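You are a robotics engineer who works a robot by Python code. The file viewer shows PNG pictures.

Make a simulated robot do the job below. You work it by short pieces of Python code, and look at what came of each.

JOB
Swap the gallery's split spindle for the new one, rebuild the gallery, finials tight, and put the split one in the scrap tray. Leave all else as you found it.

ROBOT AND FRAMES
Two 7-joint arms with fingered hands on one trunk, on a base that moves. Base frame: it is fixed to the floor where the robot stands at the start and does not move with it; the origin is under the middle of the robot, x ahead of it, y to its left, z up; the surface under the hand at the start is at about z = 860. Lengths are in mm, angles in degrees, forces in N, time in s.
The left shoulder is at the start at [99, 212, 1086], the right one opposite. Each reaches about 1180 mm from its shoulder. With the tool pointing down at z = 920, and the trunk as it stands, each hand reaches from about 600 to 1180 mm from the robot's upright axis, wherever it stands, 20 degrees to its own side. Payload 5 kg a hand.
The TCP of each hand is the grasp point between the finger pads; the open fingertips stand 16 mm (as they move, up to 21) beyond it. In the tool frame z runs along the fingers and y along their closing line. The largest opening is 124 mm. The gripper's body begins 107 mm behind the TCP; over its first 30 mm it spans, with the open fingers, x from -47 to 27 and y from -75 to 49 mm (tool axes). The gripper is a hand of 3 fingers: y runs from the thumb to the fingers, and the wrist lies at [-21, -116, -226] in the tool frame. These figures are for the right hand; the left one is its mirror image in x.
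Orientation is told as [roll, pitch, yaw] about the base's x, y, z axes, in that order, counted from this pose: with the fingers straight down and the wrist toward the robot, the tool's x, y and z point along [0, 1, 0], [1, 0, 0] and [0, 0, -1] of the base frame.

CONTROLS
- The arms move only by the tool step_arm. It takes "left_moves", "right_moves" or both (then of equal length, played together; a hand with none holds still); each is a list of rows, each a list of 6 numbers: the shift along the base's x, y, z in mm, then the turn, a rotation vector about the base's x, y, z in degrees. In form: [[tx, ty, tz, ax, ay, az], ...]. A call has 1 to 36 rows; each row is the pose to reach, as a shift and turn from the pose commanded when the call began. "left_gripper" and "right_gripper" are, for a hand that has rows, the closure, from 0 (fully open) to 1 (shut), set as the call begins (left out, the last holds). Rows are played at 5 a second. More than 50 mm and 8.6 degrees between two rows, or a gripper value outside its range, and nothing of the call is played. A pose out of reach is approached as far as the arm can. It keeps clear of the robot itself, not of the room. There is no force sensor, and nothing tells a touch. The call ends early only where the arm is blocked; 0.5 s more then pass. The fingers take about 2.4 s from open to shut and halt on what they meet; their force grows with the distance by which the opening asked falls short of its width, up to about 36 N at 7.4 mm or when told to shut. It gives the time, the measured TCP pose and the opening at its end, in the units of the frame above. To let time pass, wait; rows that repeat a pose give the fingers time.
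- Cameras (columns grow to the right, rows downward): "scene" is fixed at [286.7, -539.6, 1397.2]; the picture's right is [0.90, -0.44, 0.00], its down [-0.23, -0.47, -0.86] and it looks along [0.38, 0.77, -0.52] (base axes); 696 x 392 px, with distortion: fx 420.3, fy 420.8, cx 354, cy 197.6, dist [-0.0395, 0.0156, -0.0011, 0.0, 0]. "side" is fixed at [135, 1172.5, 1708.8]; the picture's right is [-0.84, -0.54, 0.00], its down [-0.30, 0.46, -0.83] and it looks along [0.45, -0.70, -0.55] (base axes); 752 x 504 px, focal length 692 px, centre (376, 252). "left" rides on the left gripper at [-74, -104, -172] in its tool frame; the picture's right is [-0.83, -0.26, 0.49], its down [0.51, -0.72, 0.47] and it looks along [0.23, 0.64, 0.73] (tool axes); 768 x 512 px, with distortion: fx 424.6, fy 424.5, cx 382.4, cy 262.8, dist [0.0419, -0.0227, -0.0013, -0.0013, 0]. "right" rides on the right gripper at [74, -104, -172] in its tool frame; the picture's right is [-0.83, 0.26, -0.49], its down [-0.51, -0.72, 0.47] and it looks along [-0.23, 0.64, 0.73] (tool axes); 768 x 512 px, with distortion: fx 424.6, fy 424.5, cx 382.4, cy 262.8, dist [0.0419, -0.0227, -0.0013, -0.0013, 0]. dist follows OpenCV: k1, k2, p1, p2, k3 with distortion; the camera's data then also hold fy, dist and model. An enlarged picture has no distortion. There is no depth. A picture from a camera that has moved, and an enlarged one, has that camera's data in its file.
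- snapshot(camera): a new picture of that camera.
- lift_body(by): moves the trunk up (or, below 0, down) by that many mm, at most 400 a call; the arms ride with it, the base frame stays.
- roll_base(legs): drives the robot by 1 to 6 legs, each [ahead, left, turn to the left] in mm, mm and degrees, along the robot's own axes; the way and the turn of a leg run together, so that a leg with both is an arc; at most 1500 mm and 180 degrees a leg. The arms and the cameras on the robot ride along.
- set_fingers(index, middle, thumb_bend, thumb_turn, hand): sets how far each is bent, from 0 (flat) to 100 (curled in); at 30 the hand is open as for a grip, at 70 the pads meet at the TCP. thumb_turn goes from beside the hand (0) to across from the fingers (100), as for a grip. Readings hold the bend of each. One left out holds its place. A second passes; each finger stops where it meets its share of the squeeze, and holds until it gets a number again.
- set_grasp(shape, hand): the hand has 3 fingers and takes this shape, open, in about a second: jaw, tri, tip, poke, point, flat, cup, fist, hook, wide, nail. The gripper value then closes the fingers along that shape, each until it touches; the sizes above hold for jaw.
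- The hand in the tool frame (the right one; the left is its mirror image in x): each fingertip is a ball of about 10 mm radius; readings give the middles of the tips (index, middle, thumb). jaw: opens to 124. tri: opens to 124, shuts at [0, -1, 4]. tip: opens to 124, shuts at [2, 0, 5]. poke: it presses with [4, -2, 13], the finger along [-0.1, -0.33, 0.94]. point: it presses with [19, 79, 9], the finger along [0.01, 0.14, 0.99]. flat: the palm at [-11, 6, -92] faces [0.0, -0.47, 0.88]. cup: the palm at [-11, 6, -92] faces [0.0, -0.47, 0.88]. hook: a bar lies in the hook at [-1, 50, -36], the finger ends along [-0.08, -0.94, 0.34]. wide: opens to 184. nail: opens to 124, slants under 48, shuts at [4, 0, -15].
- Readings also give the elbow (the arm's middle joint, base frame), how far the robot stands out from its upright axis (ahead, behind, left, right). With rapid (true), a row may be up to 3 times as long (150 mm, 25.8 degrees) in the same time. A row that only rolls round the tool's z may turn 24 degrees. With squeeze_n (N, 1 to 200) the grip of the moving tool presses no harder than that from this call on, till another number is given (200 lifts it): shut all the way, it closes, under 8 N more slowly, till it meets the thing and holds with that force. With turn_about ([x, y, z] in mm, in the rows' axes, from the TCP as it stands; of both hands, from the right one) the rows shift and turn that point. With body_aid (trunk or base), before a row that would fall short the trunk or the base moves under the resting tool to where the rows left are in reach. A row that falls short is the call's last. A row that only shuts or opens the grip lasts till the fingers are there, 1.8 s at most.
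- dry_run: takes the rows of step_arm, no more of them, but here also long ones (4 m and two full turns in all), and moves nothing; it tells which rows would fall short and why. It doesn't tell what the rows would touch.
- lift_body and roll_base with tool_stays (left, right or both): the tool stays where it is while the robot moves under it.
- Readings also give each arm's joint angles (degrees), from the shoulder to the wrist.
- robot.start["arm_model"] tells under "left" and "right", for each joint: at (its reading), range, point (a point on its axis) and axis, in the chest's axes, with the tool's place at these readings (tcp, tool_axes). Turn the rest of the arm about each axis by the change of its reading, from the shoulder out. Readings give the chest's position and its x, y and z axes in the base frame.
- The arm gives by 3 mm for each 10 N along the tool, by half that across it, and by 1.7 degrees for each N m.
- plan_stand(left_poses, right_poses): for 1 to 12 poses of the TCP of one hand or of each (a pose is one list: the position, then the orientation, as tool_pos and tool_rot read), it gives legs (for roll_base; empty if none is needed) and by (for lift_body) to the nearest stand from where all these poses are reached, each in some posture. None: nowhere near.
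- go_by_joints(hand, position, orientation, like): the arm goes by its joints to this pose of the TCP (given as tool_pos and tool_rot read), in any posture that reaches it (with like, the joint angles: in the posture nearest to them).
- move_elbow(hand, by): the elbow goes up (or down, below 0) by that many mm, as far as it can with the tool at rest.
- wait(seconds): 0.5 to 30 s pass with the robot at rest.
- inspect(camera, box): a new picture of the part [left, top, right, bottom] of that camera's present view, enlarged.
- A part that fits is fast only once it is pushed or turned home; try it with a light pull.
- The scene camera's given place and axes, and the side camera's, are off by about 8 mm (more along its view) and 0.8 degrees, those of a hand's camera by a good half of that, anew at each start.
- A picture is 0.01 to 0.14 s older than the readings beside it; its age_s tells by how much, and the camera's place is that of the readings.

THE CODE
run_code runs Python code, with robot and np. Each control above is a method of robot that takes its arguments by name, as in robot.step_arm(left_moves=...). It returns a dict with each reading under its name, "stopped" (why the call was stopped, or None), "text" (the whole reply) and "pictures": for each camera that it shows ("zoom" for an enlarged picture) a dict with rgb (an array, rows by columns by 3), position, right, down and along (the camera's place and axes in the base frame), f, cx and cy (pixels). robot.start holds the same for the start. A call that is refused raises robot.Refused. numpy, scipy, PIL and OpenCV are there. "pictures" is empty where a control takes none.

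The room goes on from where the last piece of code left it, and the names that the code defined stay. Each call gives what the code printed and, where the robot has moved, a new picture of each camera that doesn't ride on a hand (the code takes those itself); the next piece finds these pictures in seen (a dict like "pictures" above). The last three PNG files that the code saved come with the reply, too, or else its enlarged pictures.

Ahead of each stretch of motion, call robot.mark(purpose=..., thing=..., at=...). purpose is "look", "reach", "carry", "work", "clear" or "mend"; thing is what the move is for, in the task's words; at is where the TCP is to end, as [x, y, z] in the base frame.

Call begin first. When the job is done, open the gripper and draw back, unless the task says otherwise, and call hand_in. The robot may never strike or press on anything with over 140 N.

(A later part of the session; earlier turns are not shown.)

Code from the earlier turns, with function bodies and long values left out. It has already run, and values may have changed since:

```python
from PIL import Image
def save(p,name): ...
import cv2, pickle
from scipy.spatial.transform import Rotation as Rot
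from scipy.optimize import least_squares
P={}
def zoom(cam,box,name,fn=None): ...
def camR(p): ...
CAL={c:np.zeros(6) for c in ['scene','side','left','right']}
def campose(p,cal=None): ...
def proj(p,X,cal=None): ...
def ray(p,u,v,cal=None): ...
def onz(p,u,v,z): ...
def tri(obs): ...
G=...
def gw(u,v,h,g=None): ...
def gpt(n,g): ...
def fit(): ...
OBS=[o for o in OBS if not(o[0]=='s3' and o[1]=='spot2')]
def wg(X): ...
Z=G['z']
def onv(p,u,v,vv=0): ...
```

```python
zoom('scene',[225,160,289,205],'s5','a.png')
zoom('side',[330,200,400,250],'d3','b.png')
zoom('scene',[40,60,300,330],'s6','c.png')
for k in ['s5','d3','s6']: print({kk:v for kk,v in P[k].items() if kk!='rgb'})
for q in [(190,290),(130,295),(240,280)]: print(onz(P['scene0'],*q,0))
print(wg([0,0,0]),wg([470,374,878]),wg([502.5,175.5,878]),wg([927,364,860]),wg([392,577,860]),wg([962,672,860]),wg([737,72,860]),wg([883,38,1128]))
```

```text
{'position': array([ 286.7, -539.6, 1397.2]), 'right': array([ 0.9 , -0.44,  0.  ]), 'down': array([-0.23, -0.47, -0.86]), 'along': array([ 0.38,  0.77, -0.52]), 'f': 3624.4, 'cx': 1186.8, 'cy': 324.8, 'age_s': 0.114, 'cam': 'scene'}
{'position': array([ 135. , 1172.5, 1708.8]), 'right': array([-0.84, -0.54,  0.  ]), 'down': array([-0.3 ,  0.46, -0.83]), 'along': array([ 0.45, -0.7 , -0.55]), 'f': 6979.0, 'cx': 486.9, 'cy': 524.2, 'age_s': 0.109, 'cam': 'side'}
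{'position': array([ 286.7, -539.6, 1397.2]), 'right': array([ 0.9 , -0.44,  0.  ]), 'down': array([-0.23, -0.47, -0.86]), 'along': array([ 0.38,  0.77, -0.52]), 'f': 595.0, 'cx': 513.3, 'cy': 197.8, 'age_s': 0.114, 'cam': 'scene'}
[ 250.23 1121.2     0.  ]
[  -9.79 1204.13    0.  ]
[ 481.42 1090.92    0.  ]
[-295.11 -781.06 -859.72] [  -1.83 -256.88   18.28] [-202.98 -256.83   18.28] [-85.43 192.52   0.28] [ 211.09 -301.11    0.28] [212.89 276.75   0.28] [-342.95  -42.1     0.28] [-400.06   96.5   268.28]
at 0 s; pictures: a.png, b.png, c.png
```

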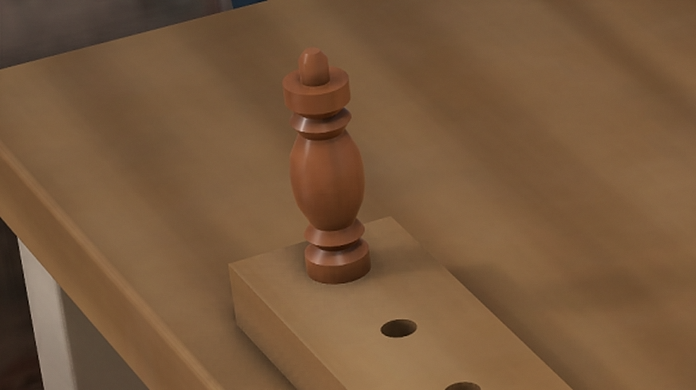

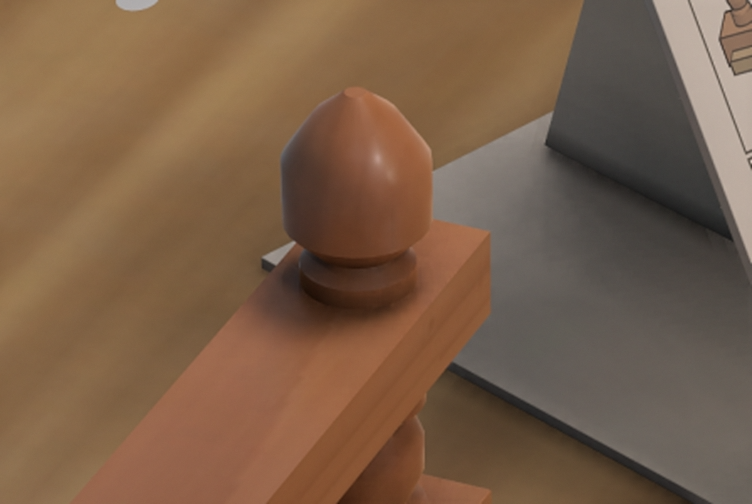

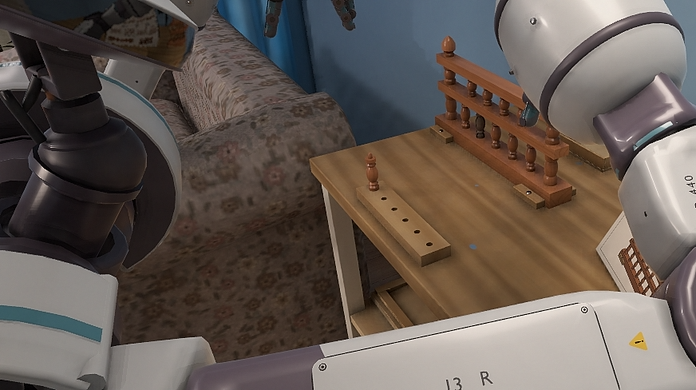

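```python
AM=robot.start['arm_model']
R0=np.array([[0,1,0],[1,0,0],[0,0,-1]],float).T
def rpy2R(r): return Rot.from_euler('xyz',r,degrees=True).as_matrix()@R0
def R2rpy(R): return Rot.from_matrix(R@R0.T).as_euler('xyz',degrees=True)
def rv(ax,deg): 
    ax=np.array(ax,float); return Rot.from_rotvec(ax/np.linalg.norm(ax)*np.radians(deg)).as_matrix()
def rod(a,t):
    K=np.array([[0,-a[2],a[1]],[a[2],0,-a[0]],[-a[1],a[0],0]]); return np.eye(3)+np.sin(t)*K+(1-np.cos(t))*K@K
AX={h:[np.array(a)/np.linalg.norm(a) for a in AM[h]['axis']] for h in AM}
def fk(h,q,chest,full=False):
    m=AM[h]; R=np.array(chest[1],float).T.copy(); t=np.array(chest[0],float).copy(); pts=[]; axs=[]
    for i in range(7):
        p=np.array(m['point'][i]); a=AX[h][i]
        pts.append(R@p+t); axs.append(R@a)
        Ri=rod(a,np.radians(q[i]-m['at'][i])); t=t+R@(p-Ri@p); R=R@Ri
    pos=R@np.array(m['tcp'])+t; Rt=R@np.array(m['tool_axes']).T
    return (pos,Rt,np.array(pts),np.array(axs)) if full else (pos,Rt)
def chest_of(r): return (np.array(r['chest position']),np.array(r['chest axes']))
S=robot.start; CH=chest_of(S)
def ik(h,pos,R,q0,chest,it=60,center=0.0):
    lo,hi=np.array(AM[h]['range']).T; q=np.array(q0,float).copy(); mid=(lo+hi)/2; hw=(hi-lo)/2
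    for k in range(it):
        p,Rt,pts,axs=fk(h,q,chest,True)
        e=np.r_[(pos-p)/300,Rot.from_matrix(R@Rt.T).as_rotvec()]
        if np.abs(e).max()<2e-4 and (center==0 or k>25): break
        J=np.vstack([np.cross(axs,p-pts).T/300,axs.T])
        act=np.ones(7,bool)
        for _ in range(3):
            Ja=J*act; Ji=Ja.T@np.linalg.inv(Ja@Ja.T+1e-4*np.eye(6)); dq=Ji@e
            if center and k<=22:
                z=-center*((q-mid)/hw)**5*act; dq=dq+(np.eye(7)-Ji@Ja)@z
            dq=np.degrees(dq); n=np.abs(dq).max()
            if n>15: dq*=15/n
            bad=((q+dq>hi)&(q>=hi-1e-6))|((q+dq<lo)&(q<=lo+1e-6))
            if not (bad&act).any(): break
            act&=~bad
        q=np.clip(q+dq,lo,hi)
    p,Rt=fk(h,q,chest); err=np.linalg.norm(pos-p)+np.degrees(Rot.from_matrix(R@Rt.T).magnitude())
    return q,err
for h in ['left','right']:
    p,R,pts,axs=fk(h,S[h+'_joint angles'],CH,True); print(p,R2rpy(R)); print(pts)
FL=gw(170,0,185); FR=gw(-170,0,185)
for h,F in [('left',FL),('right',FR)]:
  for sgn in (1,-1):
    q=S[h+'_joint angles']
    for yaw in range(0,200*sgn,20*sgn):
        q,e=ik(h,F,rpy2R([0,0,yaw]),q,CH,center=0.3)
        pts=fk(h,q,CH,True)[2]
        print(h,yaw,q.round(0),round(e,1),pts[3].round(0))
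        if e>3: break
```

```text
[ 444.63  652.74 1095.77] [ 0.01 -0.09  0.08]
[[  98.55  128.7  1085.9 ]
 [  98.55  212.5  1085.9 ]
 [  86.33  347.51 1038.64]
 [  78.04  673.83  955.62]
 [ 161.63  697.96 1072.5 ]
 [ 328.38  673.94 1321.09]
 [ 361.61  674.   1277.21]]
[ 687.89   86.37 1101.65] [-0.03  0.03 -0.04]
[[  98.55 -127.2  1085.9 ]
 [  98.55 -210.9  1085.9 ]
 [ 235.93 -252.38 1086.9 ]
 [ 565.3  -319.61 1107.81]
 [ 591.57 -196.99 1181.97]
 [ 572.2    65.26 1327.15]
 [ 605.26   65.21 1283.26]]
left 0 [ 13.  98.  39. 100.  90. -68.  16.] 0.0 [ 159.  683. 1157.]
left 20 [ 18. 101.  33. 104.  80. -72.  41.] 0.0 [ 161.  679. 1179.]
left 40 [ 22. 109.  23. 106.  76. -76.  66.] 0.0 [ 172.  661. 1239.]
left 60 [ 20. 119.  18. 105.  79. -80.  87.] 0.0 [ 198.  627. 1306.]
left 80 [ 15. 126.  18. 101.  85. -87. 105.] 0.0 [ 234.  595. 1342.]
left 100 [ 10. 131.  19.  95.  94. -93. 120.] 0.0 [ 272.  565. 1362.]
left 120 [  5. 136.  18.  88. 104. -99. 134.] 0.0 [ 308.  536. 1371.]
left 140 [   1.  140.   16.   80.  116. -104.  146.] 0.0 [ 340.  512. 1372.]
left 160 [  -2.  143.   13.   72.  128. -108.  159.] 0.0 [ 366.  495. 1367.]
left 180 [  -5.  145.    9.   65.  141. -111.  172.] 0.0 [ 385.  484. 1359.]
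left 0 [ 13.  98.  39. 100.  90. -68.  16.] 0.0 [ 159.  683. 1157.]
left -20 [ 10.  99.  41.  94. 106. -67. -11.] 0.0 [ 166.  681. 1161.]
left -40 [ -0. 101.  49.  86. 120. -72. -36.] 0.0 [ 189.  676. 1169.]
left -60 [-12. 105.  59.  78. 129. -82. -58.] 0.0 [ 225.  667. 1175.]
left -80 [-19. 110.  64.  70. 135. -94. -77.] 0.0 [ 265.  652. 1184.]
left -100 [ -21.  115.   63.   63.  138. -105.  -96.] 0.0 [ 305.  631. 1198.]
left -120 [ -21.  121.   57.   59.  139. -114. -116.] 0.0 [ 337.  607. 1219.]
left -140 [ -10.  133.   26.   57.  150. -115. -145.] 0.0 [ 366.  552. 1296.]
left -160 [  -8.  140.   15.   59.  148. -115. -168.] 0.0 [ 383.  512. 1330.]
left -180 [  -6.  133.   29.   71.  128. -115. -172.] 21.9 [ 350.  552. 1313.]
right 0 [140.   4. -84.  87.  67. -93.  82.] 0.0 [ 563. -204. 1208.]
right 20 [136.   7. -79.  89.  67. -85.  62.] 0.0 [ 570. -235. 1172.]
right 40 [131.   9. -74.  88.  71. -79.  40.] 0.0 [ 574. -251. 1137.]
right 60 [128.   9. -69.  85.  80. -75.  15.] 0.0 [ 576. -253. 1113.]
right 80 [126.   7. -66.  78.  91. -77. -10.] 0.0 [ 577. -238. 1100.]
right 100 [126.   4. -65.  69. 102. -82. -33.] 0.0 [ 578. -211. 1102.]
right 120 [128.  -1. -66.  59. 111. -92. -56.] 0.0 [ 576. -172. 1118.]
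right 140 [ 132.   -7.  -70.   46.  118. -103.  -77.] 0.0 [ 566. -121. 1143.]
right 160 [ 135.  -14.  -76.   32.  122. -115. -100.] 0.0 [ 546.  -58. 1168.]
right 180 [ 149.  -20. -125.   29.  164. -115. -131.] 11.3 [ 511.  -19. 1239.]
right 0 [140.   4. -84.  87.  67. -93.  82.] 0.0 [ 563. -204. 1208.]
right -20 [146.  -1. -91.  82.  74. -99. 100.] 0.0 [ 548. -165. 1248.]
right -40 [ 150.   -7.  -97.   74.   83. -105.  115.] 0.0 [ 530. -119. 1274.]
right -60 [ 153.  -12. -103.   64.   93. -111.  129.] 0.0 [ 514.  -74. 1283.]
right -80 [ 154.  -18. -110.   53.  106. -115.  140.] 0.0 [ 495.  -28. 1284.]
right -100 [ 158.  -23. -124.   45.  127. -115.  153.] 9.2 [ 474.    4. 1295.]
at 0 s; pictures: none, as the robot has not moved
```

```python
from scipy.spatial.transform import Slerp
CMD={h:[np.array(S[h+'_tool_pos'],float),rpy2R(S[h+'_tool_rot'])] for h in ['left','right']}
LAST=S
def rows_of(h,poses):
    p0,R0_=CMD[h]
    return [list(map(float,np.r_[np.array(p)-p0,np.degrees(Rot.from_matrix(R@R0_.T).as_rotvec())])) for p,R in poses]
def down(yaw): return rpy2R([0,0,yaw])
def dry(**kw):
    a={h+'_moves':rows_of(h,ps) for h,ps in kw.items()}
    r=robot.dry_run(**a); print(r['text']); return r
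up=np.array([0,0,1.])
dry(left=[(FL+up*70,down(-80)),(FL+up*8,down(-80))]+[(FL+up*8,down(y)) for y in range(-60,141,20)])
dry(right=[(FR+up*70,down(-50)),(FR+up*8,down(-50))]+[(FR+up*8,down(y)) for y in range(-30,151,20)])
YAW=G['yaw']
def side_R(theta,psi=0):
    # left hand, thumb to the left, fingers pointing away from the robot and theta below the horizontal; psi turns it about z
    a=np.radians(theta); z=np.array([np.cos(a),0,-np.sin(a)]); y=np.array([0,-1.,0]); x=np.cross(y,z)
    return rv([0,0,1],YAW+psi)@np.array([x,y,z]).T
print(R2rpy(side_R(30)))
for nm,pos,R in [('split',gw(56,0,60),side_R(30,-10)),('out',gw(66,-80,80),side_R(30,-10)),('rack0',gw(-2,-257,50),side_R(30,-10)),('rack45',gw(-2,-257,50),side_R(30,-45)),('rack70',gw(-2,-257,50),side_R(30,-70)),('rack2',gw(-82,-257,50),side_R(30,-25)),('tray',gw(-85,192,30),side_R(80,-10))]:
    q,e=ik('left',pos,R,[-20,112,64,66,136,-100,-86],CH,center=0.3); pts=fk('left',q,CH,True)[2]
    print(nm,q.round(0),round(e,1),'elbow',wg(pts[3]).round(0),'wrist',wg(pts[5]).round(0))
q,e=ik('right',gw(-20,0,105),down(YAW),S['right_joint angles'],CH,center=0.3); pts=fk('right',q,CH,True)[2]; print(q.round(0),e,wg(pts[3]),wg(pts[5]))
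```

```text
every row is in reach
left fingertips at the last pose, as now bent (base frame): [[649.0, 637.0, 1049.0], [632.0, 618.0, 1048.0], [752.0, 538.0, 1051.0]]
every row is in reach
right fingertips at the last pose, as now bent (base frame): [[685.0, 277.0, 1049.0], [697.0, 298.0, 1048.0], [813.0, 213.0, 1051.0]]
[ 60.     0.   -80.72]
split [   1.   83.   35.  112.  125.  -35. -116.] 0.0 elbow [ 369. -572.  176.] wrist [ 202. -162.  191.]
out [   5.   67.   45.  121.  111.  -50. -105.] 0.0 elbow [ 354. -639.   75.] wrist [ 212. -242.  211.]
rack0 [ -14.   49.   60.  144.  108.  -51. -102.] 9.8 elbow [ 311. -795.   29.] wrist [ 155. -409.  180.]
rack45 [  11.   51.   46.  128.  127.  -85. -123.] 0.0 elbow [ 298. -680.  -38.] wrist [ 210. -306.  181.]
rack70 [  20.   62.   31.  117.  139.  -99. -140.] 0.0 elbow [ 330. -607.   20.] wrist [ 211. -211.  181.]
rack2 [  -3.   56.   48.  144.  111.  -54. -105.] 7.3 elbow [ 328. -717.   22.] wrist [ 107. -367.  180.]
tray [-48. 136.  82.  53. 132. -76. -90.] 0.0 elbow [ 139. -236.  259.] wrist [ 32. 194. 256.]
[133. -12. -85.  75.  60. -87.  77.] 3.745715528736107e-13 [-462.67 -245.17  285.8 ] [ -41.31 -115.77  330.45]
at 0 s; pictures: scene, side
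```

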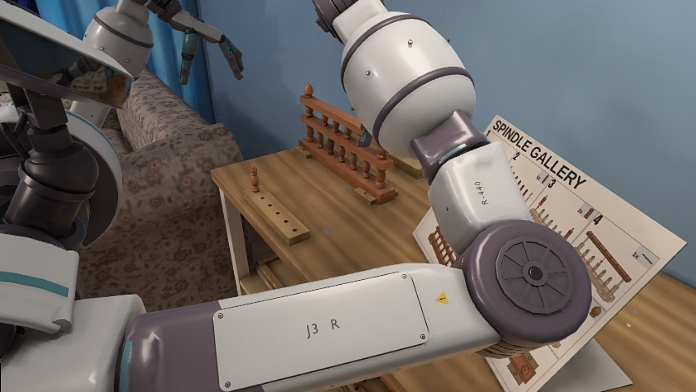

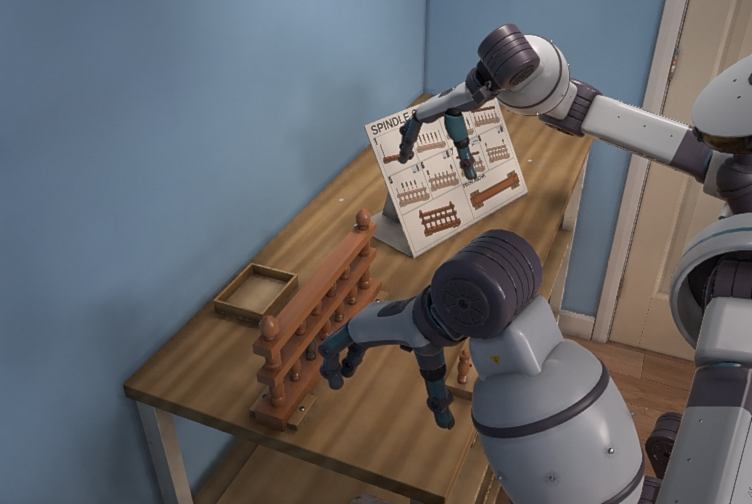

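```python
from scipy.interpolate import PchipInterpolator
def curve(h,wps):
    pts=[CMD[h]]+[[np.array(p,float),R] for p,R in wps]
    d=[max(np.linalg.norm(b[0]-a[0])/45,np.degrees(Rot.from_matrix(b[1]@a[1].T).magnitude())/8,1e-3) for a,b in zip(pts,pts[1:])]
    s=np.r_[0,np.cumsum(d)]; s/=s[-1]
    f=PchipInterpolator(s,np.array([p[0] for p in pts])); sl=Slerp(s,Rot.from_matrix([p[1] for p in pts]))
    return lambda t:(f(t),sl(float(np.clip(t,0,1))).as_matrix())
def ease(n,a=0.6):
    t=np.arange(1,n+1)/n; return (1-a)*t+a*(0.5-0.5*np.cos(np.pi*t))
def plan(vmax=45,wmax=8.3,nmin=2,a=0.6,**kw):
    cs={h:curve(h,w) for h,w in kw.items()}
    for n in range(nmin,200):
        out={h:[c(t) for t in ease(n,a)] for h,c in cs.items()}; ok=True
        for h,ps in out.items():
            ps=[CMD[h]]+ps
            for A,B in zip(ps,ps[1:]):
                if np.linalg.norm(B[0]-A[0])>vmax or np.degrees(Rot.from_matrix(B[1]@A[1].T).magnitude())>wmax: ok=False;break
        if ok: return out
def report(r,hs=('left','right')):
    global LAST; LAST=r
    print('t',r['time_s'],'stopped',r['stopped'])
    for h in hs:
        p=np.array(r[h+'_tool_pos']); e=np.degrees(Rot.from_matrix(rpy2R(r[h+'_tool_rot'])@CMD[h][1].T).as_rotvec())
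        print(' ',h,p,r[h+'_tool_rot'],'err',p-CMD[h][0],e,'g',wg(p).round(1),'open',r[h+'_opening'],'\n    tips',r[h+'_fingertips'],r[h+'_bend'],'\n    q',r[h+'_joint angles'],'elbow',r[h+'_elbow'])
def play(out,quiet=False,**extra):
    n=len(next(iter(out.values())))
    for i in range(0,n,36):
        a={h+'_moves':rows_of(h,ps[i:i+36]) for h,ps in out.items()}
        r=robot.step_arm(**a,**extra)
        for h,ps in out.items(): CMD[h]=[np.array(ps[i:i+36][-1][0]),ps[i:i+36][-1][1]]
        if r['stopped']: print('STOPPED',r['text']); break
    global LAST; LAST=r
    if not quiet or r['stopped']: report(r,list(out))
    return r
def snap(cam,name,fn=None):
    r=robot.snapshot(camera=cam); p=dict(r['pictures'][cam]); p['cam']=cam; P[name]=p
    if fn: save(p,fn)
    return p
robot.mark(purpose='reach',thing='the two finials',at=[float(x) for x in FR+up*8])
r=robot.set_grasp(shape='tri',hand='right'); r=robot.set_grasp(shape='tri',hand='left'); report(r)
out=plan(left=[((CMD['left'][0]+FL)/2+up*55,down(-35)),(FL+up*68,down(-70))],right=[((CMD['right'][0]+FR)/2+up*50,down(-22)),(FR+up*68,down(-45))])
print(len(out['left']))
r=play(out,left_gripper=0.5,right_gripper=0.5)
snap('left','lA','a.png'); snap('right','rA','b.png')
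```

```text
t 1.8 stopped None
  left [ 443.6  652.5 1095.7] [0.0, 0.0, 0.0] err [0. 0. 0.] [0. 0. 0.] g [ 277.3 -238.   236. ] open 122.7 
    tips [[-12.6, 71.8, 3.3], [12.0, 71.1, 5.2], [0.2, -71.8, 2.0]] [30.0, 30.0, 30.0, 97.0] 
    q [21.6, 70.1, 69.0, 113.3, 84.5, -109.0, 4.9] elbow [76.9, 671.7, 954.4]
  right [ 688.3   86.  1101.8] [0.1, 0.0, 0.0] err [0. 0. 0.] [0. 0. 0.] g [-321.3  -87.9  242.1] open 124.1 
    tips [[12.0, 72.1, 3.7], [-13.9, 70.3, 4.5], [0.3, -71.9, 1.6]] [30.0, 30.0, 30.0, 97.0] 
    q [126.6, 16.8, -59.4, 108.1, 59.4, -115.2, 74.7] elbow [567.4, -318.8, 1109.8]
12
t 4.7 stopped None
  left [ 696.9  583.5 1111.6] [-0.4, -0.2, -69.9] err [ 1.11 -1.53 -1.12] [-0.33  0.31  0.1 ] g [168.3   0.8 251.9] open 60.9 
    tips [[-11.6, 40.2, 5.2], [13.7, 40.7, 5.2], [-0.1, -42.1, 3.4]] [50.0, 50.0, 51.0, 100.0] 
    q [-3.6, 112.8, 48.6, 69.4, 139.5, -89.9, -69.1] elbow [250.0, 640.7, 1237.9]
  right [ 752.5  248.9 1111.6] [0.0, 0.1, -45.0] err [ 1.85 -0.58 -1.12] [0.07 0.07 0.  ] g [-170.9    1.7  251.9] open 60.8 
    tips [[11.8, 39.8, 5.1], [-12.7, 40.5, 4.9], [-0.3, -41.7, 3.7]] [50.0, 50.0, 50.0, 100.0] 
    q [150.8, -8.7, -91.1, 67.3, 81.1, -112.7, 113.6] elbow [522.7, -102.6, 1283.5]
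at 5 s; pictures: scene, side, a.png, b.png
```

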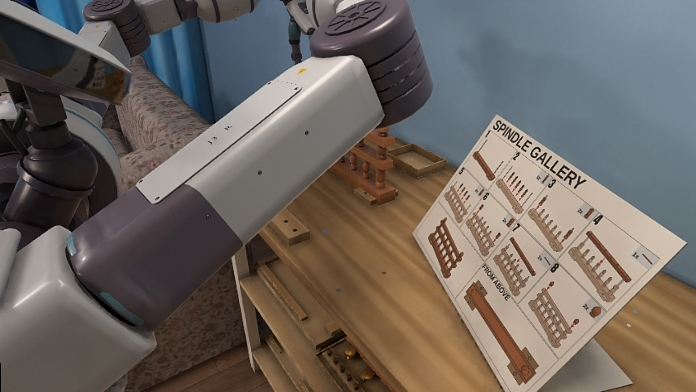

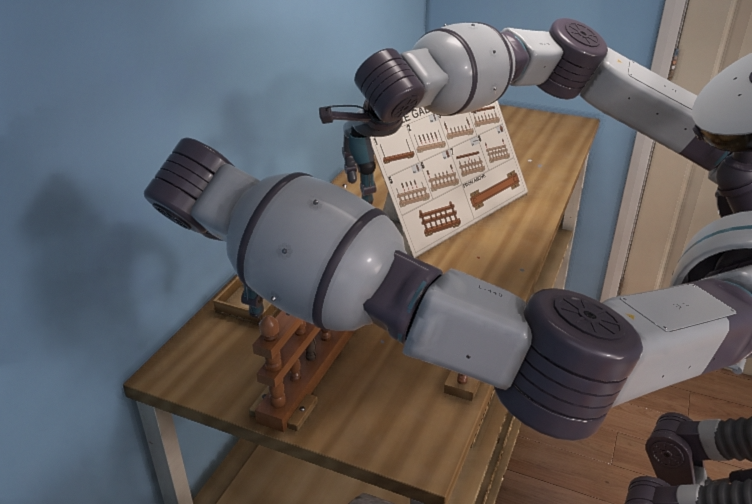

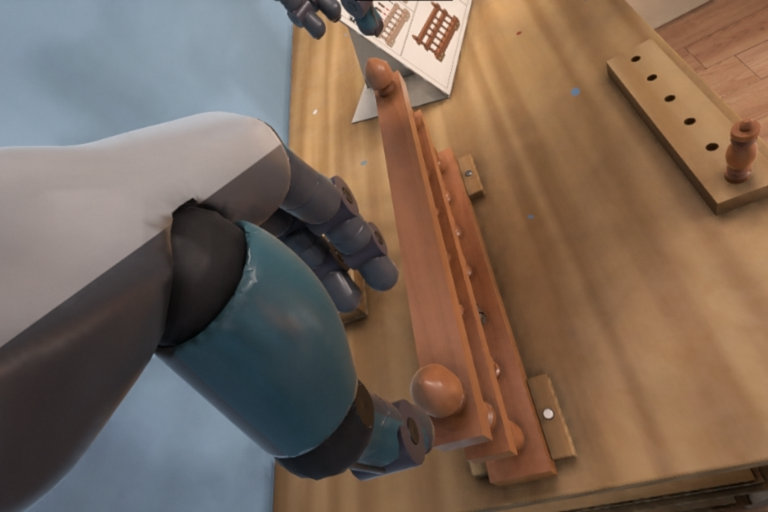

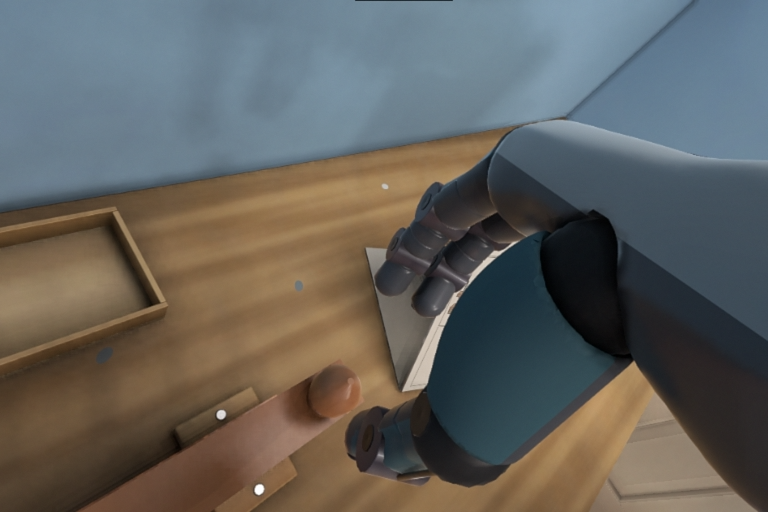

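```python
zoom('left',[380,345,620,505],'lA1','a.png')
zoom('left',[340,45,610,225],'lA2','b.png')
zoom('right',[160,345,400,505],'rA1','c.png')
```

```text
at 5 s; pictures: a.png, b.png, c.png
```

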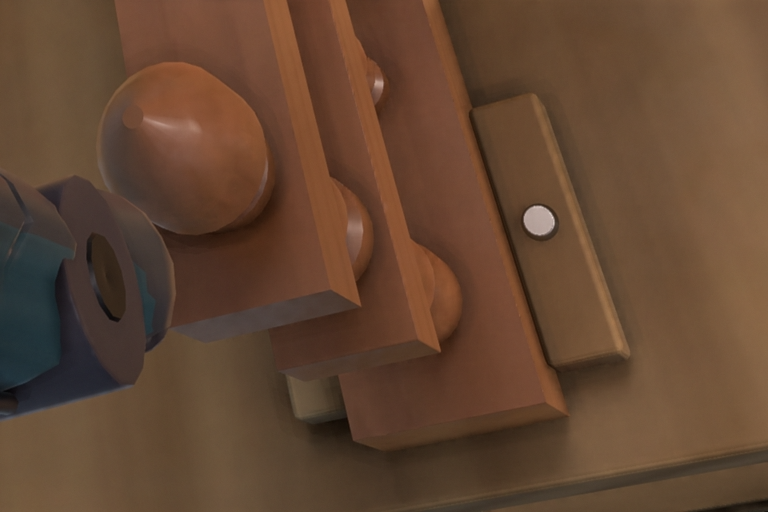

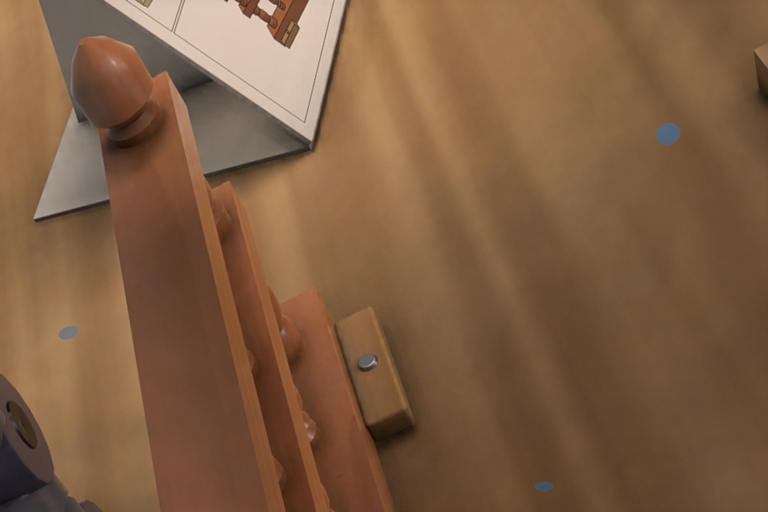

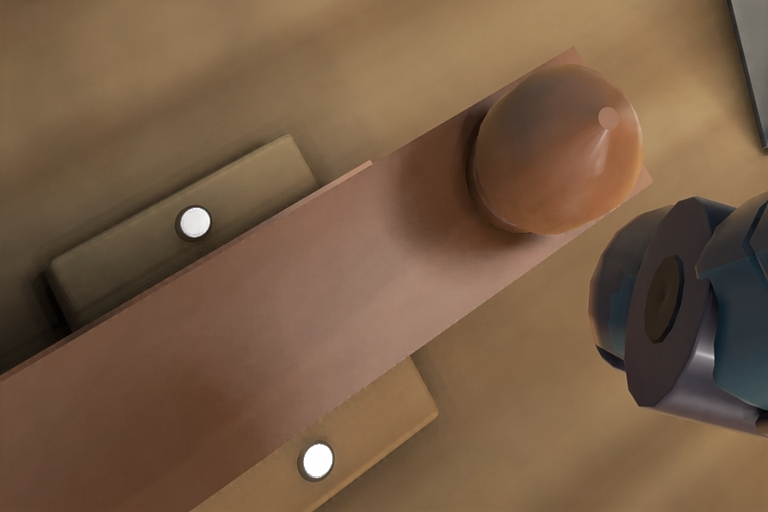

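```python
zoom('left',[560,30,768,225],'lA3','a.png')
zoom('scene',[430,110,690,392],'sheet','b.png')
zoom('right',[60,170,420,410],'rA2','c.png')
```

```text
at 5 s; pictures: a.png, b.png, c.png
```

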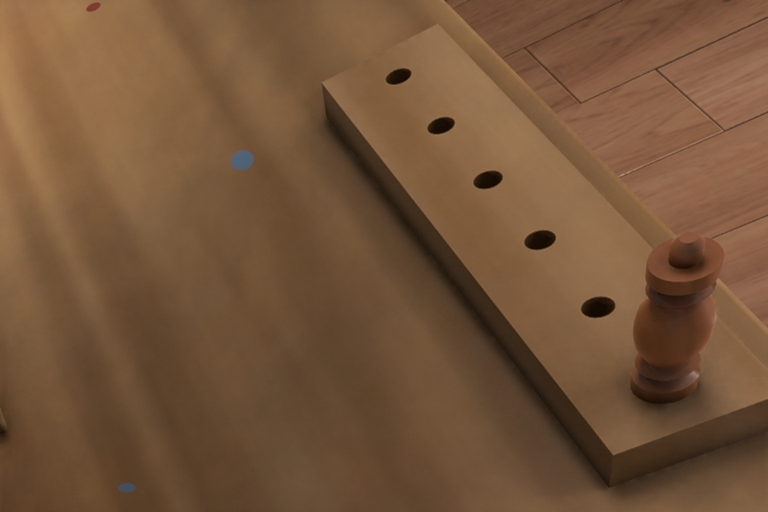

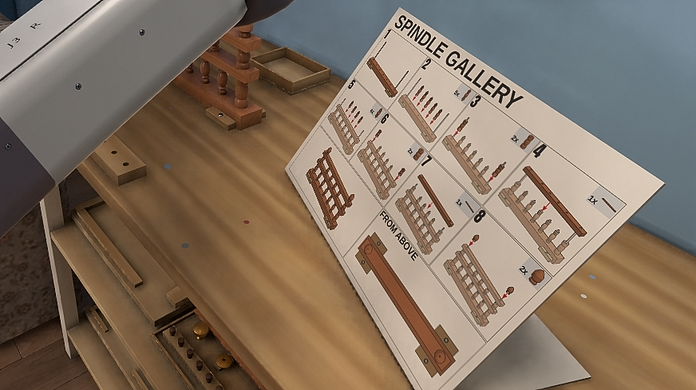

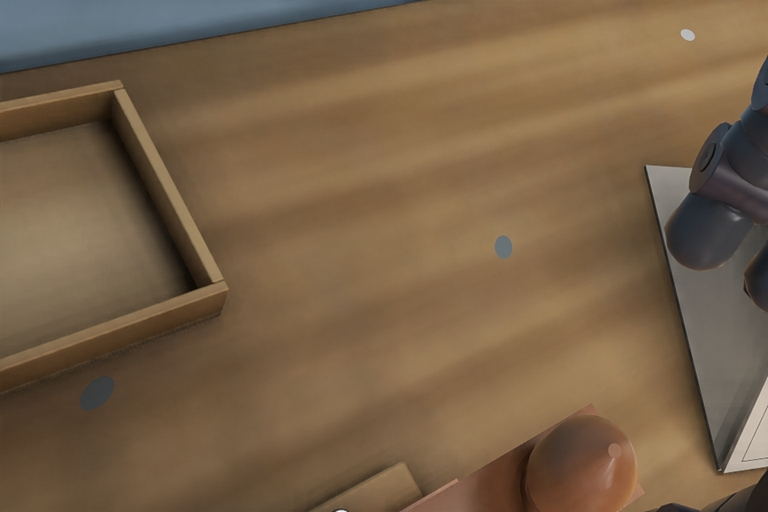

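```python
OBS=[o for o in OBS if not((o[0]=='l1' and o[1] in('top L tf','base L tb','fin L')) or (o[0]=='d1' and o[1]=='fin L'))]
OBS+=[('l1','fin L',62,56),('d3','fin R',354,92),
('lA1','fin L',133,118),('lA1','top L tf',329,288),('lA1','top L bf',360,305),('lA1','top L bb',207,342),('lA1','mid L tf',418,339),('lA1','mid L bf',441,351),('lA1','mid L tb',279,371),('lA1','mid L bb',303,381),('lA1','base L tf',545,402),('lA1','base L bf',568,414),('lA1','base L tb',353,440),('lA1','base L bb',385,450),('lA1','scrL',538,220),
('lA2','top R tf',166,71),('lA2','mid R tf',229,181),('lA2','base R tf',314,288),('lA2','scrR',367,360),('lA2','spot1',544,487),('lA2','spot2',68,333),('lA2','T big',668,134),('lA2','F foot',34,218),
('rA1','fin R',608,118),('rA1','top R tb',574,46),('rA1','top R tf',653,181),('rA1','base R tb',371,160),('rA1','scrR',317,460),('rA1','scrRb',195,222),
('rA2','spot2',504,247),('rA2','T s3',98,393),('s3','T s3',481,168),('rA2','F foot',644,165),('s4','T big',515,314),('lA3','T big',242,160),('lA3','spot1',127,488),
('lA3','hole 1',598,307),('lA3','hole 2',540,240),('lA3','hole 3',488,180),('lA3','hole 4',441,125),('lA3','hole 5',398,76),
('s4','hole 1',258,176),('s4','hole 2',288,206),('s4','hole 3',320,238),('s4','hole 4',353,271),('s4','hole 5',389,307),('s5','hole 1',399,328),
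('lA3','F newtip',690,238),('s5','F newtip',312,51)]
for k in ['s2x','s2y']: pass
G.update(ru=-2,rv=-257,rh=18,rp=40,rs=0, tu=0,tv=0,ty=0,mu=0,mv=0,my=0)
PRI=dict(tu=0.7,tv=0.7,ty=0.7,mu=0.7,mv=0.7,my=0.7)
FREE={'T big':np.array([580.,180]),'T s3':np.array([810.,290]),'F foot':np.array([920.,30,862]),'F newtip':np.array([470.,374,950])}
def gpt(n,g,fr=None):
    fr=fr or FREE; t=n.split()
    if n in fr: return np.r_[fr[n],g['z']] if t[0]=='T' else fr[n]
    if t[0]=='hole': k=int(t[1]); return gw(g['ru']-k*g['rp'],g['rv']+k*g['rs'],g['rh'],g)
    if t[0]=='fin': return gw(g['rod']*(1 if t[1]=='L' else -1),0,g['fin'],g)
    if t[0][:3]=='scr': return gw(g['su']*(1 if t[0][3]=='L' else -1),g['sv']*(1 if len(t[0])>4 else -1),g['sz'],g)
    if t[0]=='spot1': return np.array([g['s1x'],g['s1y'],g['z']])
    if t[0]=='spot2': return np.array([g['s2x'],g['s2y'],g['z']])
    s=1 if t[1]=='L' else -1; f=-1 if t[2][1]=='f' else 1; top=t[2][0]=='t'
    if t[0]=='base': return gw(s*g['Lb'],f*g['Wb'],g['Hb'] if top else 0,g)
    if t[0]=='mid': return gw(s*g['Lr']+g['mu'],f*g['Wr']+g['mv']+s*g['my'],g['m1'] if top else g['m0'],g)
    if t[0]=='top': return gw(s*g['Lr']+g['tu'],f*g['Wr']+g['tv']+s*g['ty'],g['t1'] if top else g['t0'],g)
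NUI={}
def pkey(p): return p['cam']+str(np.round(p['position'],1))
def fit(show=True):
    keys=list(G); cams=list(CAL); fk_=list(FREE)
    pk=sorted({pkey(P[o[0]]) for o in OBS if P[o[0]]['cam'] in('left','right')})
    for k in pk: NUI.setdefault(k,np.zeros(6))
    def un(x):
        i=len(keys); g=dict(zip(keys,x[:i])); cal={}; fr={}; nu={}
        for c in cams: cal[c]=x[i:i+6]; i+=6
        for k in fk_: n=len(FREE[k]); fr[k]=x[i:i+n]; i+=n
        for k in pk: nu[k]=x[i:i+6]; i+=6
        return g,cal,fr,nu
    groups={}
    for j,o in enumerate(OBS): groups.setdefault(o[0],[]).append(j)
    def res(x):
        g,cal,fr,nu=un(x); r=np.zeros((len(OBS),2))
        for n,js in groups.items():
            p=P[n]; c={p['cam']:cal[p['cam']]+nu.get(pkey(p),0)}
            r[js]=(proj(p,np.array([gpt(OBS[j][1],g,fr) for j in js]),c)-np.array([OBS[j][2:] for j in js]))/1.2
        r=list(r.ravel())
        for c in cams:
            s=(5,0.5) if c in('scene','side') else (2.7,0.28)
            r+=list(cal[c][:3]/s[0])+list(cal[c][3:]/s[1])
        for k in pk: r+=list(nu[k][:3]/0.4)+list(nu[k][3:]/0.08)
        for k,s in PRI.items(): r.append(g[k]/s)
        return np.array(r)
    x0=np.r_[[G[k] for k in keys],np.concatenate([CAL[c] for c in cams]),np.concatenate([FREE[k] for k in fk_]),np.concatenate([NUI[k] for k in pk])]
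    s=least_squares(res,x0,loss='soft_l1',f_scale=1.5); g,cal,fr,nu=un(s.x)
    sd=np.sqrt(np.diag(np.linalg.pinv(s.jac.T@s.jac)))
    G.update({k:float(v) for k,v in g.items()}); CAL.update(cal); FREE.update(fr); NUI.update(nu)
    print(' '.join(f"{k}={G[k]:.2f}({sd[i]:.1f})" for i,k in enumerate(keys))); print(CAL); print('sd',sd[len(keys):len(keys)+24].reshape(4,6)); print(FREE); print(NUI)
    r=res(s.x)[:2*len(OBS)].reshape(-1,2)*1.2; print('rms',np.sqrt((r**2).mean()))
    for o,e in zip(OBS,r):
        if np.abs(e).max()>2.5: print(o,e)
fit()
print(gw(G['rod'],0,185),gw(-G['rod'],0,185),FL,FR)
```

```text
x=721.70(0.7) y=419.82(0.8) z=864.54(2.3) yaw=9.36(0.1) Lb=199.30(0.5) Wb=24.69(0.1) Hb=28.67(0.3) Lr=194.38(0.5) Wr=15.68(0.1) m0=89.67(0.4) m1=106.69(0.4) t0=147.39(0.5) t1=164.73(0.6) rod=169.46(0.5) fin=205.07(0.7) su=154.61(0.4) sv=34.99(0.2) sz=14.70(0.3) s1x=648.66(0.7) s1y=345.31(0.8) s2x=888.27(1.1) s2y=150.02(1.1) ru=-2.09(0.6) rv=-255.22(0.8) rh=19.86(0.4) rp=39.89(0.2) rs=0.01(0.1) tu=-0.19(0.1) tv=-0.03(0.1) ty=-0.01(0.1) mu=-0.07(0.1) mv=-0.10(0.2) my=-0.01(0.1)
{'scene': array([ -1.31, -11.5 ,   9.12,   0.24,   0.29,  -0.6 ]), 'side': array([ 7.5 , -0.92,  1.57, -0.14,  0.05,  0.37]), 'left': array([-3.14,  0.8 ,  0.18, -0.03,  0.02,  0.1 ]), 'right': array([-0.81, -0.13,  1.56,  0.21,  0.07,  0.26])}
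sd [[2.48 2.57 2.68 0.09 0.13 0.1 ]
 [2.99 2.57 3.01 0.11 0.14 0.11]
 [1.3  1.42 1.55 0.11 0.09 0.11]
 [1.3  1.22 1.76 0.12 0.13 0.12]]
{'T big': array([569.51, 172.13]), 'T s3': array([863.51, 341.7 ]), 'F foot': array([919.11,  42.42, 869.87]), 'F newtip': array([470.15, 376.37, 953.2 ])}
{'left[ 340.1  577.2 1265.1]': array([-0.26, -0.04, -0.25, -0.  , -0.02, -0.01]), 'left[ 592.9  655.3 1282.4]': array([ 0.2 ,  0.06,  0.26, -0.  ,  0.03,  0.02]), 'right[ 583.8  160.  1272.3]': array([ 0.08,  0.12,  0.06,  0.01,  0.04, -0.03]), 'right[ 729.9  374.8 1282.7]': array([-0.1 , -0.12, -0.03,  0.01, -0.04,  0.05])}
rms 0.7579567200006854
('r1', 'base R tf', 318, 436) [-1.02  2.5 ]
('l1', 'fin L', 62, 56) [-3.32 -0.75]
[ 694.14  587.02 1049.54] [ 749.25  252.62 1049.54] [ 695.79  585.03 1044.72] [ 750.65  249.48 1044.72]
at 5 s; pictures: none, as the robot has not moved
```

```python
def toolpose(h,r=None):
    r=r or LAST; return np.array(r[h+'_tool_pos'],float),rpy2R(r[h+'_tool_rot'])
def tipsw(h,r=None):
    r=r or LAST; p,R=toolpose(h,r); return p+np.array(r[h+'_fingertips'])@R.T
def overlay(p,fn,pts=(),balls=(),circles=(),lines=()):
    im=np.ascontiguousarray(np.asarray(p['rgb']).astype(np.uint8)).copy(); o,R=campose(p)
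    def poly(X,c,closed=True): cv2.polylines(im,[np.round(proj(p,X)*16).astype(np.int32)],closed,c,1,cv2.LINE_AA,4)
    t=np.linspace(0,2*np.pi,48)[:,None]
    for X in pts:
        u,v=proj(p,X)[0]; cv2.drawMarker(im,(int(round(u)),int(round(v))),(0,255,0),cv2.MARKER_CROSS,9,1)
    for X,r in balls:
        w=(X-o)/np.linalg.norm(X-o); a=np.cross(w,R[:,1]); a/=np.linalg.norm(a); b=np.cross(w,a)
        poly(X+r*(np.cos(t)*a+np.sin(t)*b),(255,255,0))
    for X,r in circles: poly(X+r*(np.cos(t)*[1,0,0]+np.sin(t)*[0,1,0]),(0,255,255))
    for L in lines: poly(np.array(L),(0,255,0),False)
    Image.fromarray(im).save(fn)
p=zoom('left',[305,225,440,315],'tl'); overlay(p,'a.png',balls=[(X,10) for X in tipsw('left')])
p=zoom('right',[345,235,480,325],'tr'); overlay(p,'b.png',balls=[(X,10) for X in tipsw('right')])
p=zoom('right',[300,385,480,505],'tr2'); overlay(p,'c.png',balls=[(X,10) for X in tipsw('right')])
```

```text
at 5 s; pictures: a.png, b.png, c.png
```

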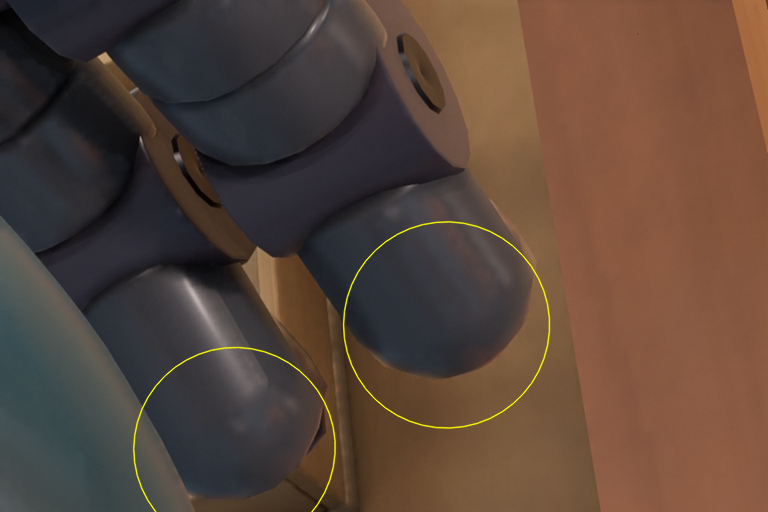

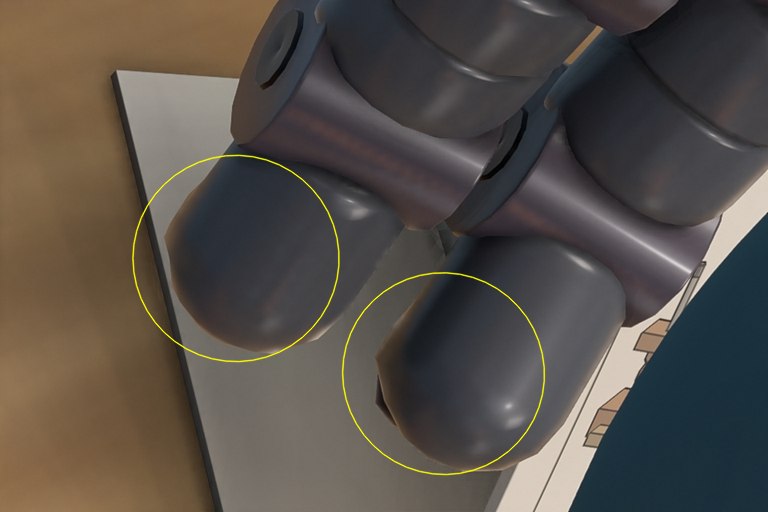

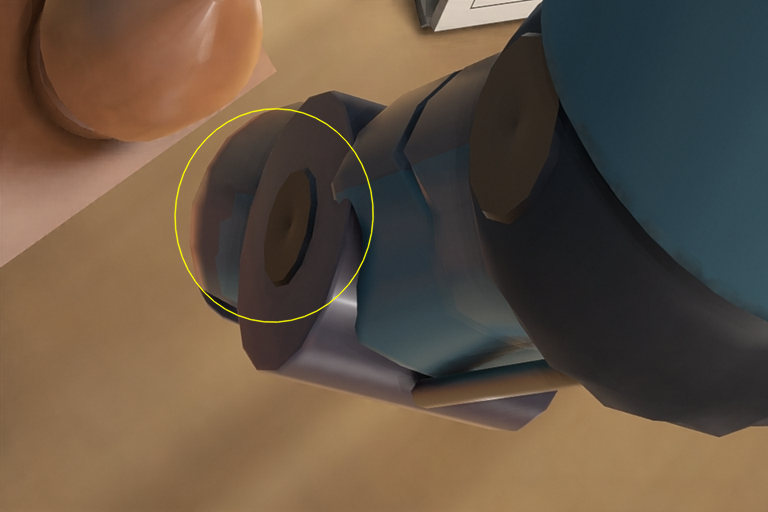

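```python
EXTRA=[('tl',tipsw('left')[0],428,277,12),('tl',tipsw('left')[1],222,398,12),('tr',tipsw('right')[0],267,252,12),('tr',tipsw('right')[1],480,372,12)]
PRI2=dict(z=(860,1.5))
def fit(show=True):
    keys=list(G); cams=list(CAL); fk_=list(FREE)
    pk=sorted({pkey(P[o[0]]) for o in OBS if P[o[0]]['cam'] in('left','right')})
    for k in pk: NUI.setdefault(k,np.zeros(6))
    def un(x):
        i=len(keys); g=dict(zip(keys,x[:i])); cal={}; fr={}; nu={}
        for c in cams: cal[c]=x[i:i+6]; i+=6
        for k in fk_: n=len(FREE[k]); fr[k]=x[i:i+n]; i+=n
        for k in pk: nu[k]=x[i:i+6]; i+=6
        return g,cal,fr,nu
    groups={}
    for j,o in enumerate(OBS): groups.setdefault(o[0],[]).append(j)
    def res(x):
        g,cal,fr,nu=un(x); r=np.zeros((len(OBS),2))
        for n,js in groups.items():
            p=P[n]; c={p['cam']:cal[p['cam']]+nu.get(pkey(p),0)}
            r[js]=(proj(p,np.array([gpt(OBS[j][1],g,fr) for j in js]),c)-np.array([OBS[j][2:] for j in js]))/1.2
        r=list(r.ravel())
        for n,X,u,v,s in EXTRA: r+=list((proj(P[n],X,cal)[0]-[u,v])/s)
        for c in cams:
            s=(5,0.5) if c in('scene','side') else (2.7,0.28)
            r+=list(cal[c][:3]/s[0])+list(cal[c][3:]/s[1])
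        for k in pk: r+=list(nu[k][:3]/0.4)+list(nu[k][3:]/0.08)
        for k,s in PRI.items(): r.append(g[k]/s)
        for k,(m,s) in PRI2.items(): r.append((g[k]-m)/s)
        return np.array(r)
    x0=np.r_[[G[k] for k in keys],np.concatenate([CAL[c] for c in cams]),np.concatenate([FREE[k] for k in fk_]),np.concatenate([NUI[k] for k in pk])]
    s=least_squares(res,x0,loss='soft_l1',f_scale=1.5); g,cal,fr,nu=un(s.x)
    sd=np.sqrt(np.diag(np.linalg.pinv(s.jac.T@s.jac)))
    G.update({k:float(v) for k,v in g.items()}); CAL.update(cal); FREE.update(fr); NUI.update(nu)
    print(' '.join(f"{k}={G[k]:.2f}({sd[i]:.1f})" for i,k in enumerate(keys))); print(CAL); print(FREE)
    if show: print(NUI)
    rr=res(s.x); r=rr[:2*len(OBS)].reshape(-1,2)*1.2; print('rms',np.sqrt((r**2).mean()),'extra',rr[2*len(OBS):2*len(OBS)+2*len(EXTRA)])
    for o,e in zip(OBS,r):
        if np.abs(e).max()>2.5: print(o,e)
fit()
print(gw(G['rod'],0,185),gw(-G['rod'],0,185))
# finial outline check
p=P['d3']; overlay(p,'a.png',circles=[(gw(-G['rod'],0,G['t1']+h),r) for h,r in [(0,11),(5,11),(14,14),(26,14),(41,2)]])
p=P['rA1']; overlay(p,'b.png',circles=[(gw(-G['rod'],0,G['t1']+h),r) for h,r in [(0,11),(5,11),(14,14),(26,14),(41,2)]])
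p=P['s1']; overlay(p,'c.png',circles=[(gw(G['rod'],0,G['t1']+h),r) for h,r in [(0,11),(5,11),(14,14),(26,14),(41,2)]])
```

```text
x=722.11(0.6) y=421.29(0.7) z=859.92(1.0) yaw=9.42(0.1) Lb=199.92(0.4) Wb=24.77(0.1) Hb=28.74(0.3) Lr=194.98(0.4) Wr=15.73(0.1) m0=89.95(0.4) m1=107.03(0.4) t0=147.87(0.5) t1=165.29(0.5) rod=170.01(0.4) fin=205.77(0.6) su=155.10(0.4) sv=35.10(0.2) sz=14.75(0.3) s1x=648.89(0.7) s1y=346.41(0.8) s2x=889.34(1.0) s2y=150.77(1.0) ru=-2.10(0.6) rv=-256.05(0.7) rh=19.94(0.4) rp=40.02(0.2) rs=0.01(0.1) tu=-0.18(0.1) tv=-0.03(0.1) ty=0.01(0.1) mu=-0.06(0.1) mv=-0.10(0.2) my=-0.00(0.1)
{'scene': array([-0.61, -8.12,  9.04,  0.24,  0.25, -0.63]), 'side': array([ 7.59,  2.27, -0.85, -0.17, -0.  ,  0.33]), 'left': array([-1.61,  4.29,  1.52, -0.06, -0.04,  0.04]), 'right': array([-3.35,  0.88,  3.95,  0.2 ,  0.03,  0.26])}
{'T big': array([569.66, 172.61]), 'T s3': array([864.44, 342.95]), 'F foot': array([919.92,  43.69, 865.83]), 'F newtip': array([469.81, 377.43, 948.87])}
{'left[ 340.1  577.2 1265.1]': array([-0.42, -0.12, -0.15,  0.02, -0.09, -0.02]), 'left[ 592.9  655.3 1282.4]': array([ 0.31, -0.04,  0.2 ,  0.01,  0.07,  0.03]), 'right[ 583.8  160.  1272.3]': array([ 0.28,  0.12,  0.16,  0.  ,  0.1 , -0.03]), 'right[ 729.9  374.8 1282.7]': array([-0.21,  0.04, -0.11, -0.01, -0.06,  0.05])}
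rms 0.7600984726553001 extra [ 0.4   0.87 -0.14  1.16 -0.27 -0.36 -0.65 -0.66]
('r1', 'base R tf', 318, 436) [-0.95  2.57]
('l1', 'fin L', 62, 56) [-3.59 -0.48]
[ 694.3   589.   1044.92] [ 749.93  253.57 1044.92]
at 5 s; pictures: a.png, b.png, c.png
```

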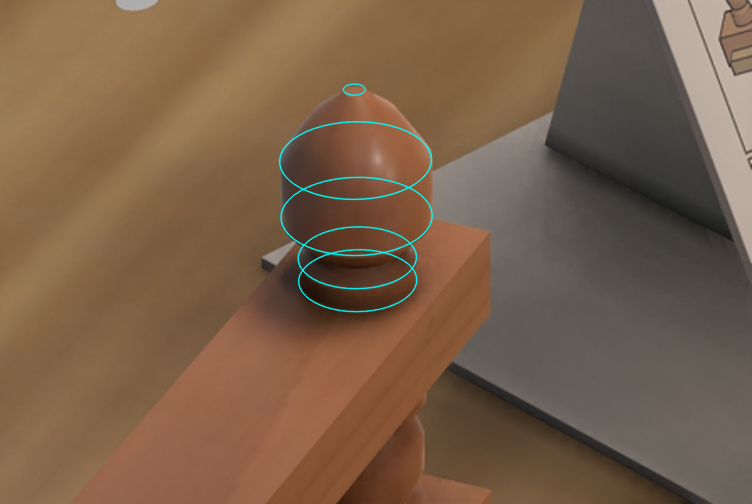

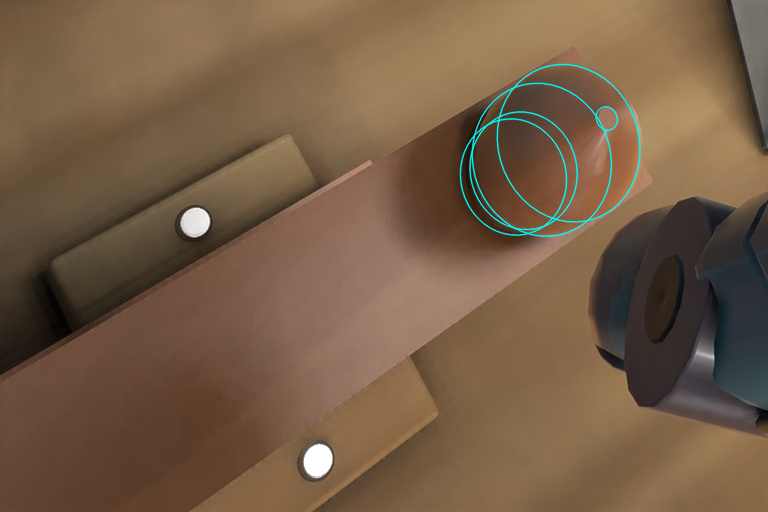

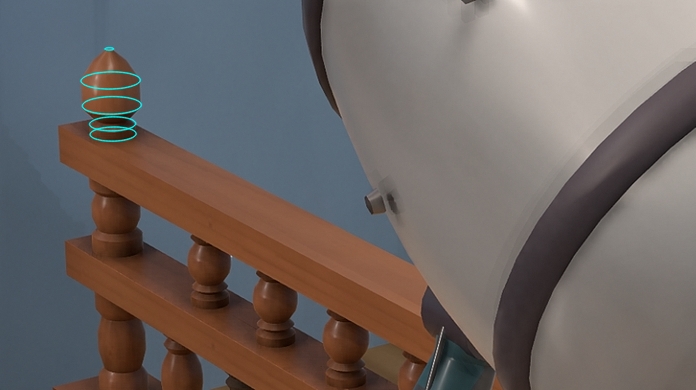

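```python
def sync(h,w=1.0):
    p,R=toolpose(h); CMD[h][0]=CMD[h][0]+w*(p-CMD[h][0])
    CMD[h][1]=Rot.from_rotvec(w*Rot.from_matrix(R@CMD[h][1].T).as_rotvec()).as_matrix()@CMD[h][1]
sync('left',0.8); sync('right',0.8)
YAW=G['yaw']; FL=gw(170,0,190); FR=gw(-170,0,190)
robot.mark(purpose='reach',thing='the two finials',at=[float(x) for x in FR])
out=plan(vmax=25,left=[(FL+up*30,down(-75)),(FL,down(-80))],right=[(FR+up*30,down(-45)),(FR,down(-45))])
r=play(out,left_gripper=0.6,right_gripper=0.6)
snap('left','lB'); snap('right','rB')
p=zoom('left',[330,240,540,430],'lB1'); overlay(p,'a.png',circles=[(gw(G['rod'],0,G['t1']+h),r) for h,r in [(26,14),(40.5,2)]],balls=[(X,10) for X in tipsw('left')])
p=zoom('right',[230,240,440,430],'rB1'); overlay(p,'b.png',circles=[(gw(-G['rod'],0,G['t1']+h),r) for h,r in [(26,14),(40.5,2)]],balls=[(X,10) for X in tipsw('right')])
```

```text
t 5.9 stopped None
  left [ 695.4  589.7 1050. ] [0.3, 0.0, -80.0] err [1.1  0.7  0.08] [ 0.05 -0.3   0.  ] g [170.5   1.2 190.1] open 50.8 
    tips [[-12.1, 33.3, 4.7], [11.7, 35.1, 3.8], [0.2, -35.4, 4.0]] [54.0, 54.0, 54.0, 100.0] 
    q [-8.9, 112.2, 48.6, 69.5, 140.7, -91.2, -81.0] elbow [261.6, 643.0, 1217.4]
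  right [ 748.4  253.7 1050.9] [0.1, 0.1, -45.0] err [-1.53  0.12  0.98] [ 0.14  0.   -0.  ] g [-169.6   -1.5  191. ] open 48.5 
    tips [[12.0, 34.1, 5.5], [-13.2, 32.8, 4.5], [0.7, -34.7, 3.7]] [54.0, 54.0, 55.0, 100.0] 
    q [147.2, -8.3, -93.1, 71.2, 79.7, -110.6, 117.9] elbow [536.4, -106.7, 1255.4]
at 6 s; pictures: scene, side, a.png, b.png
```

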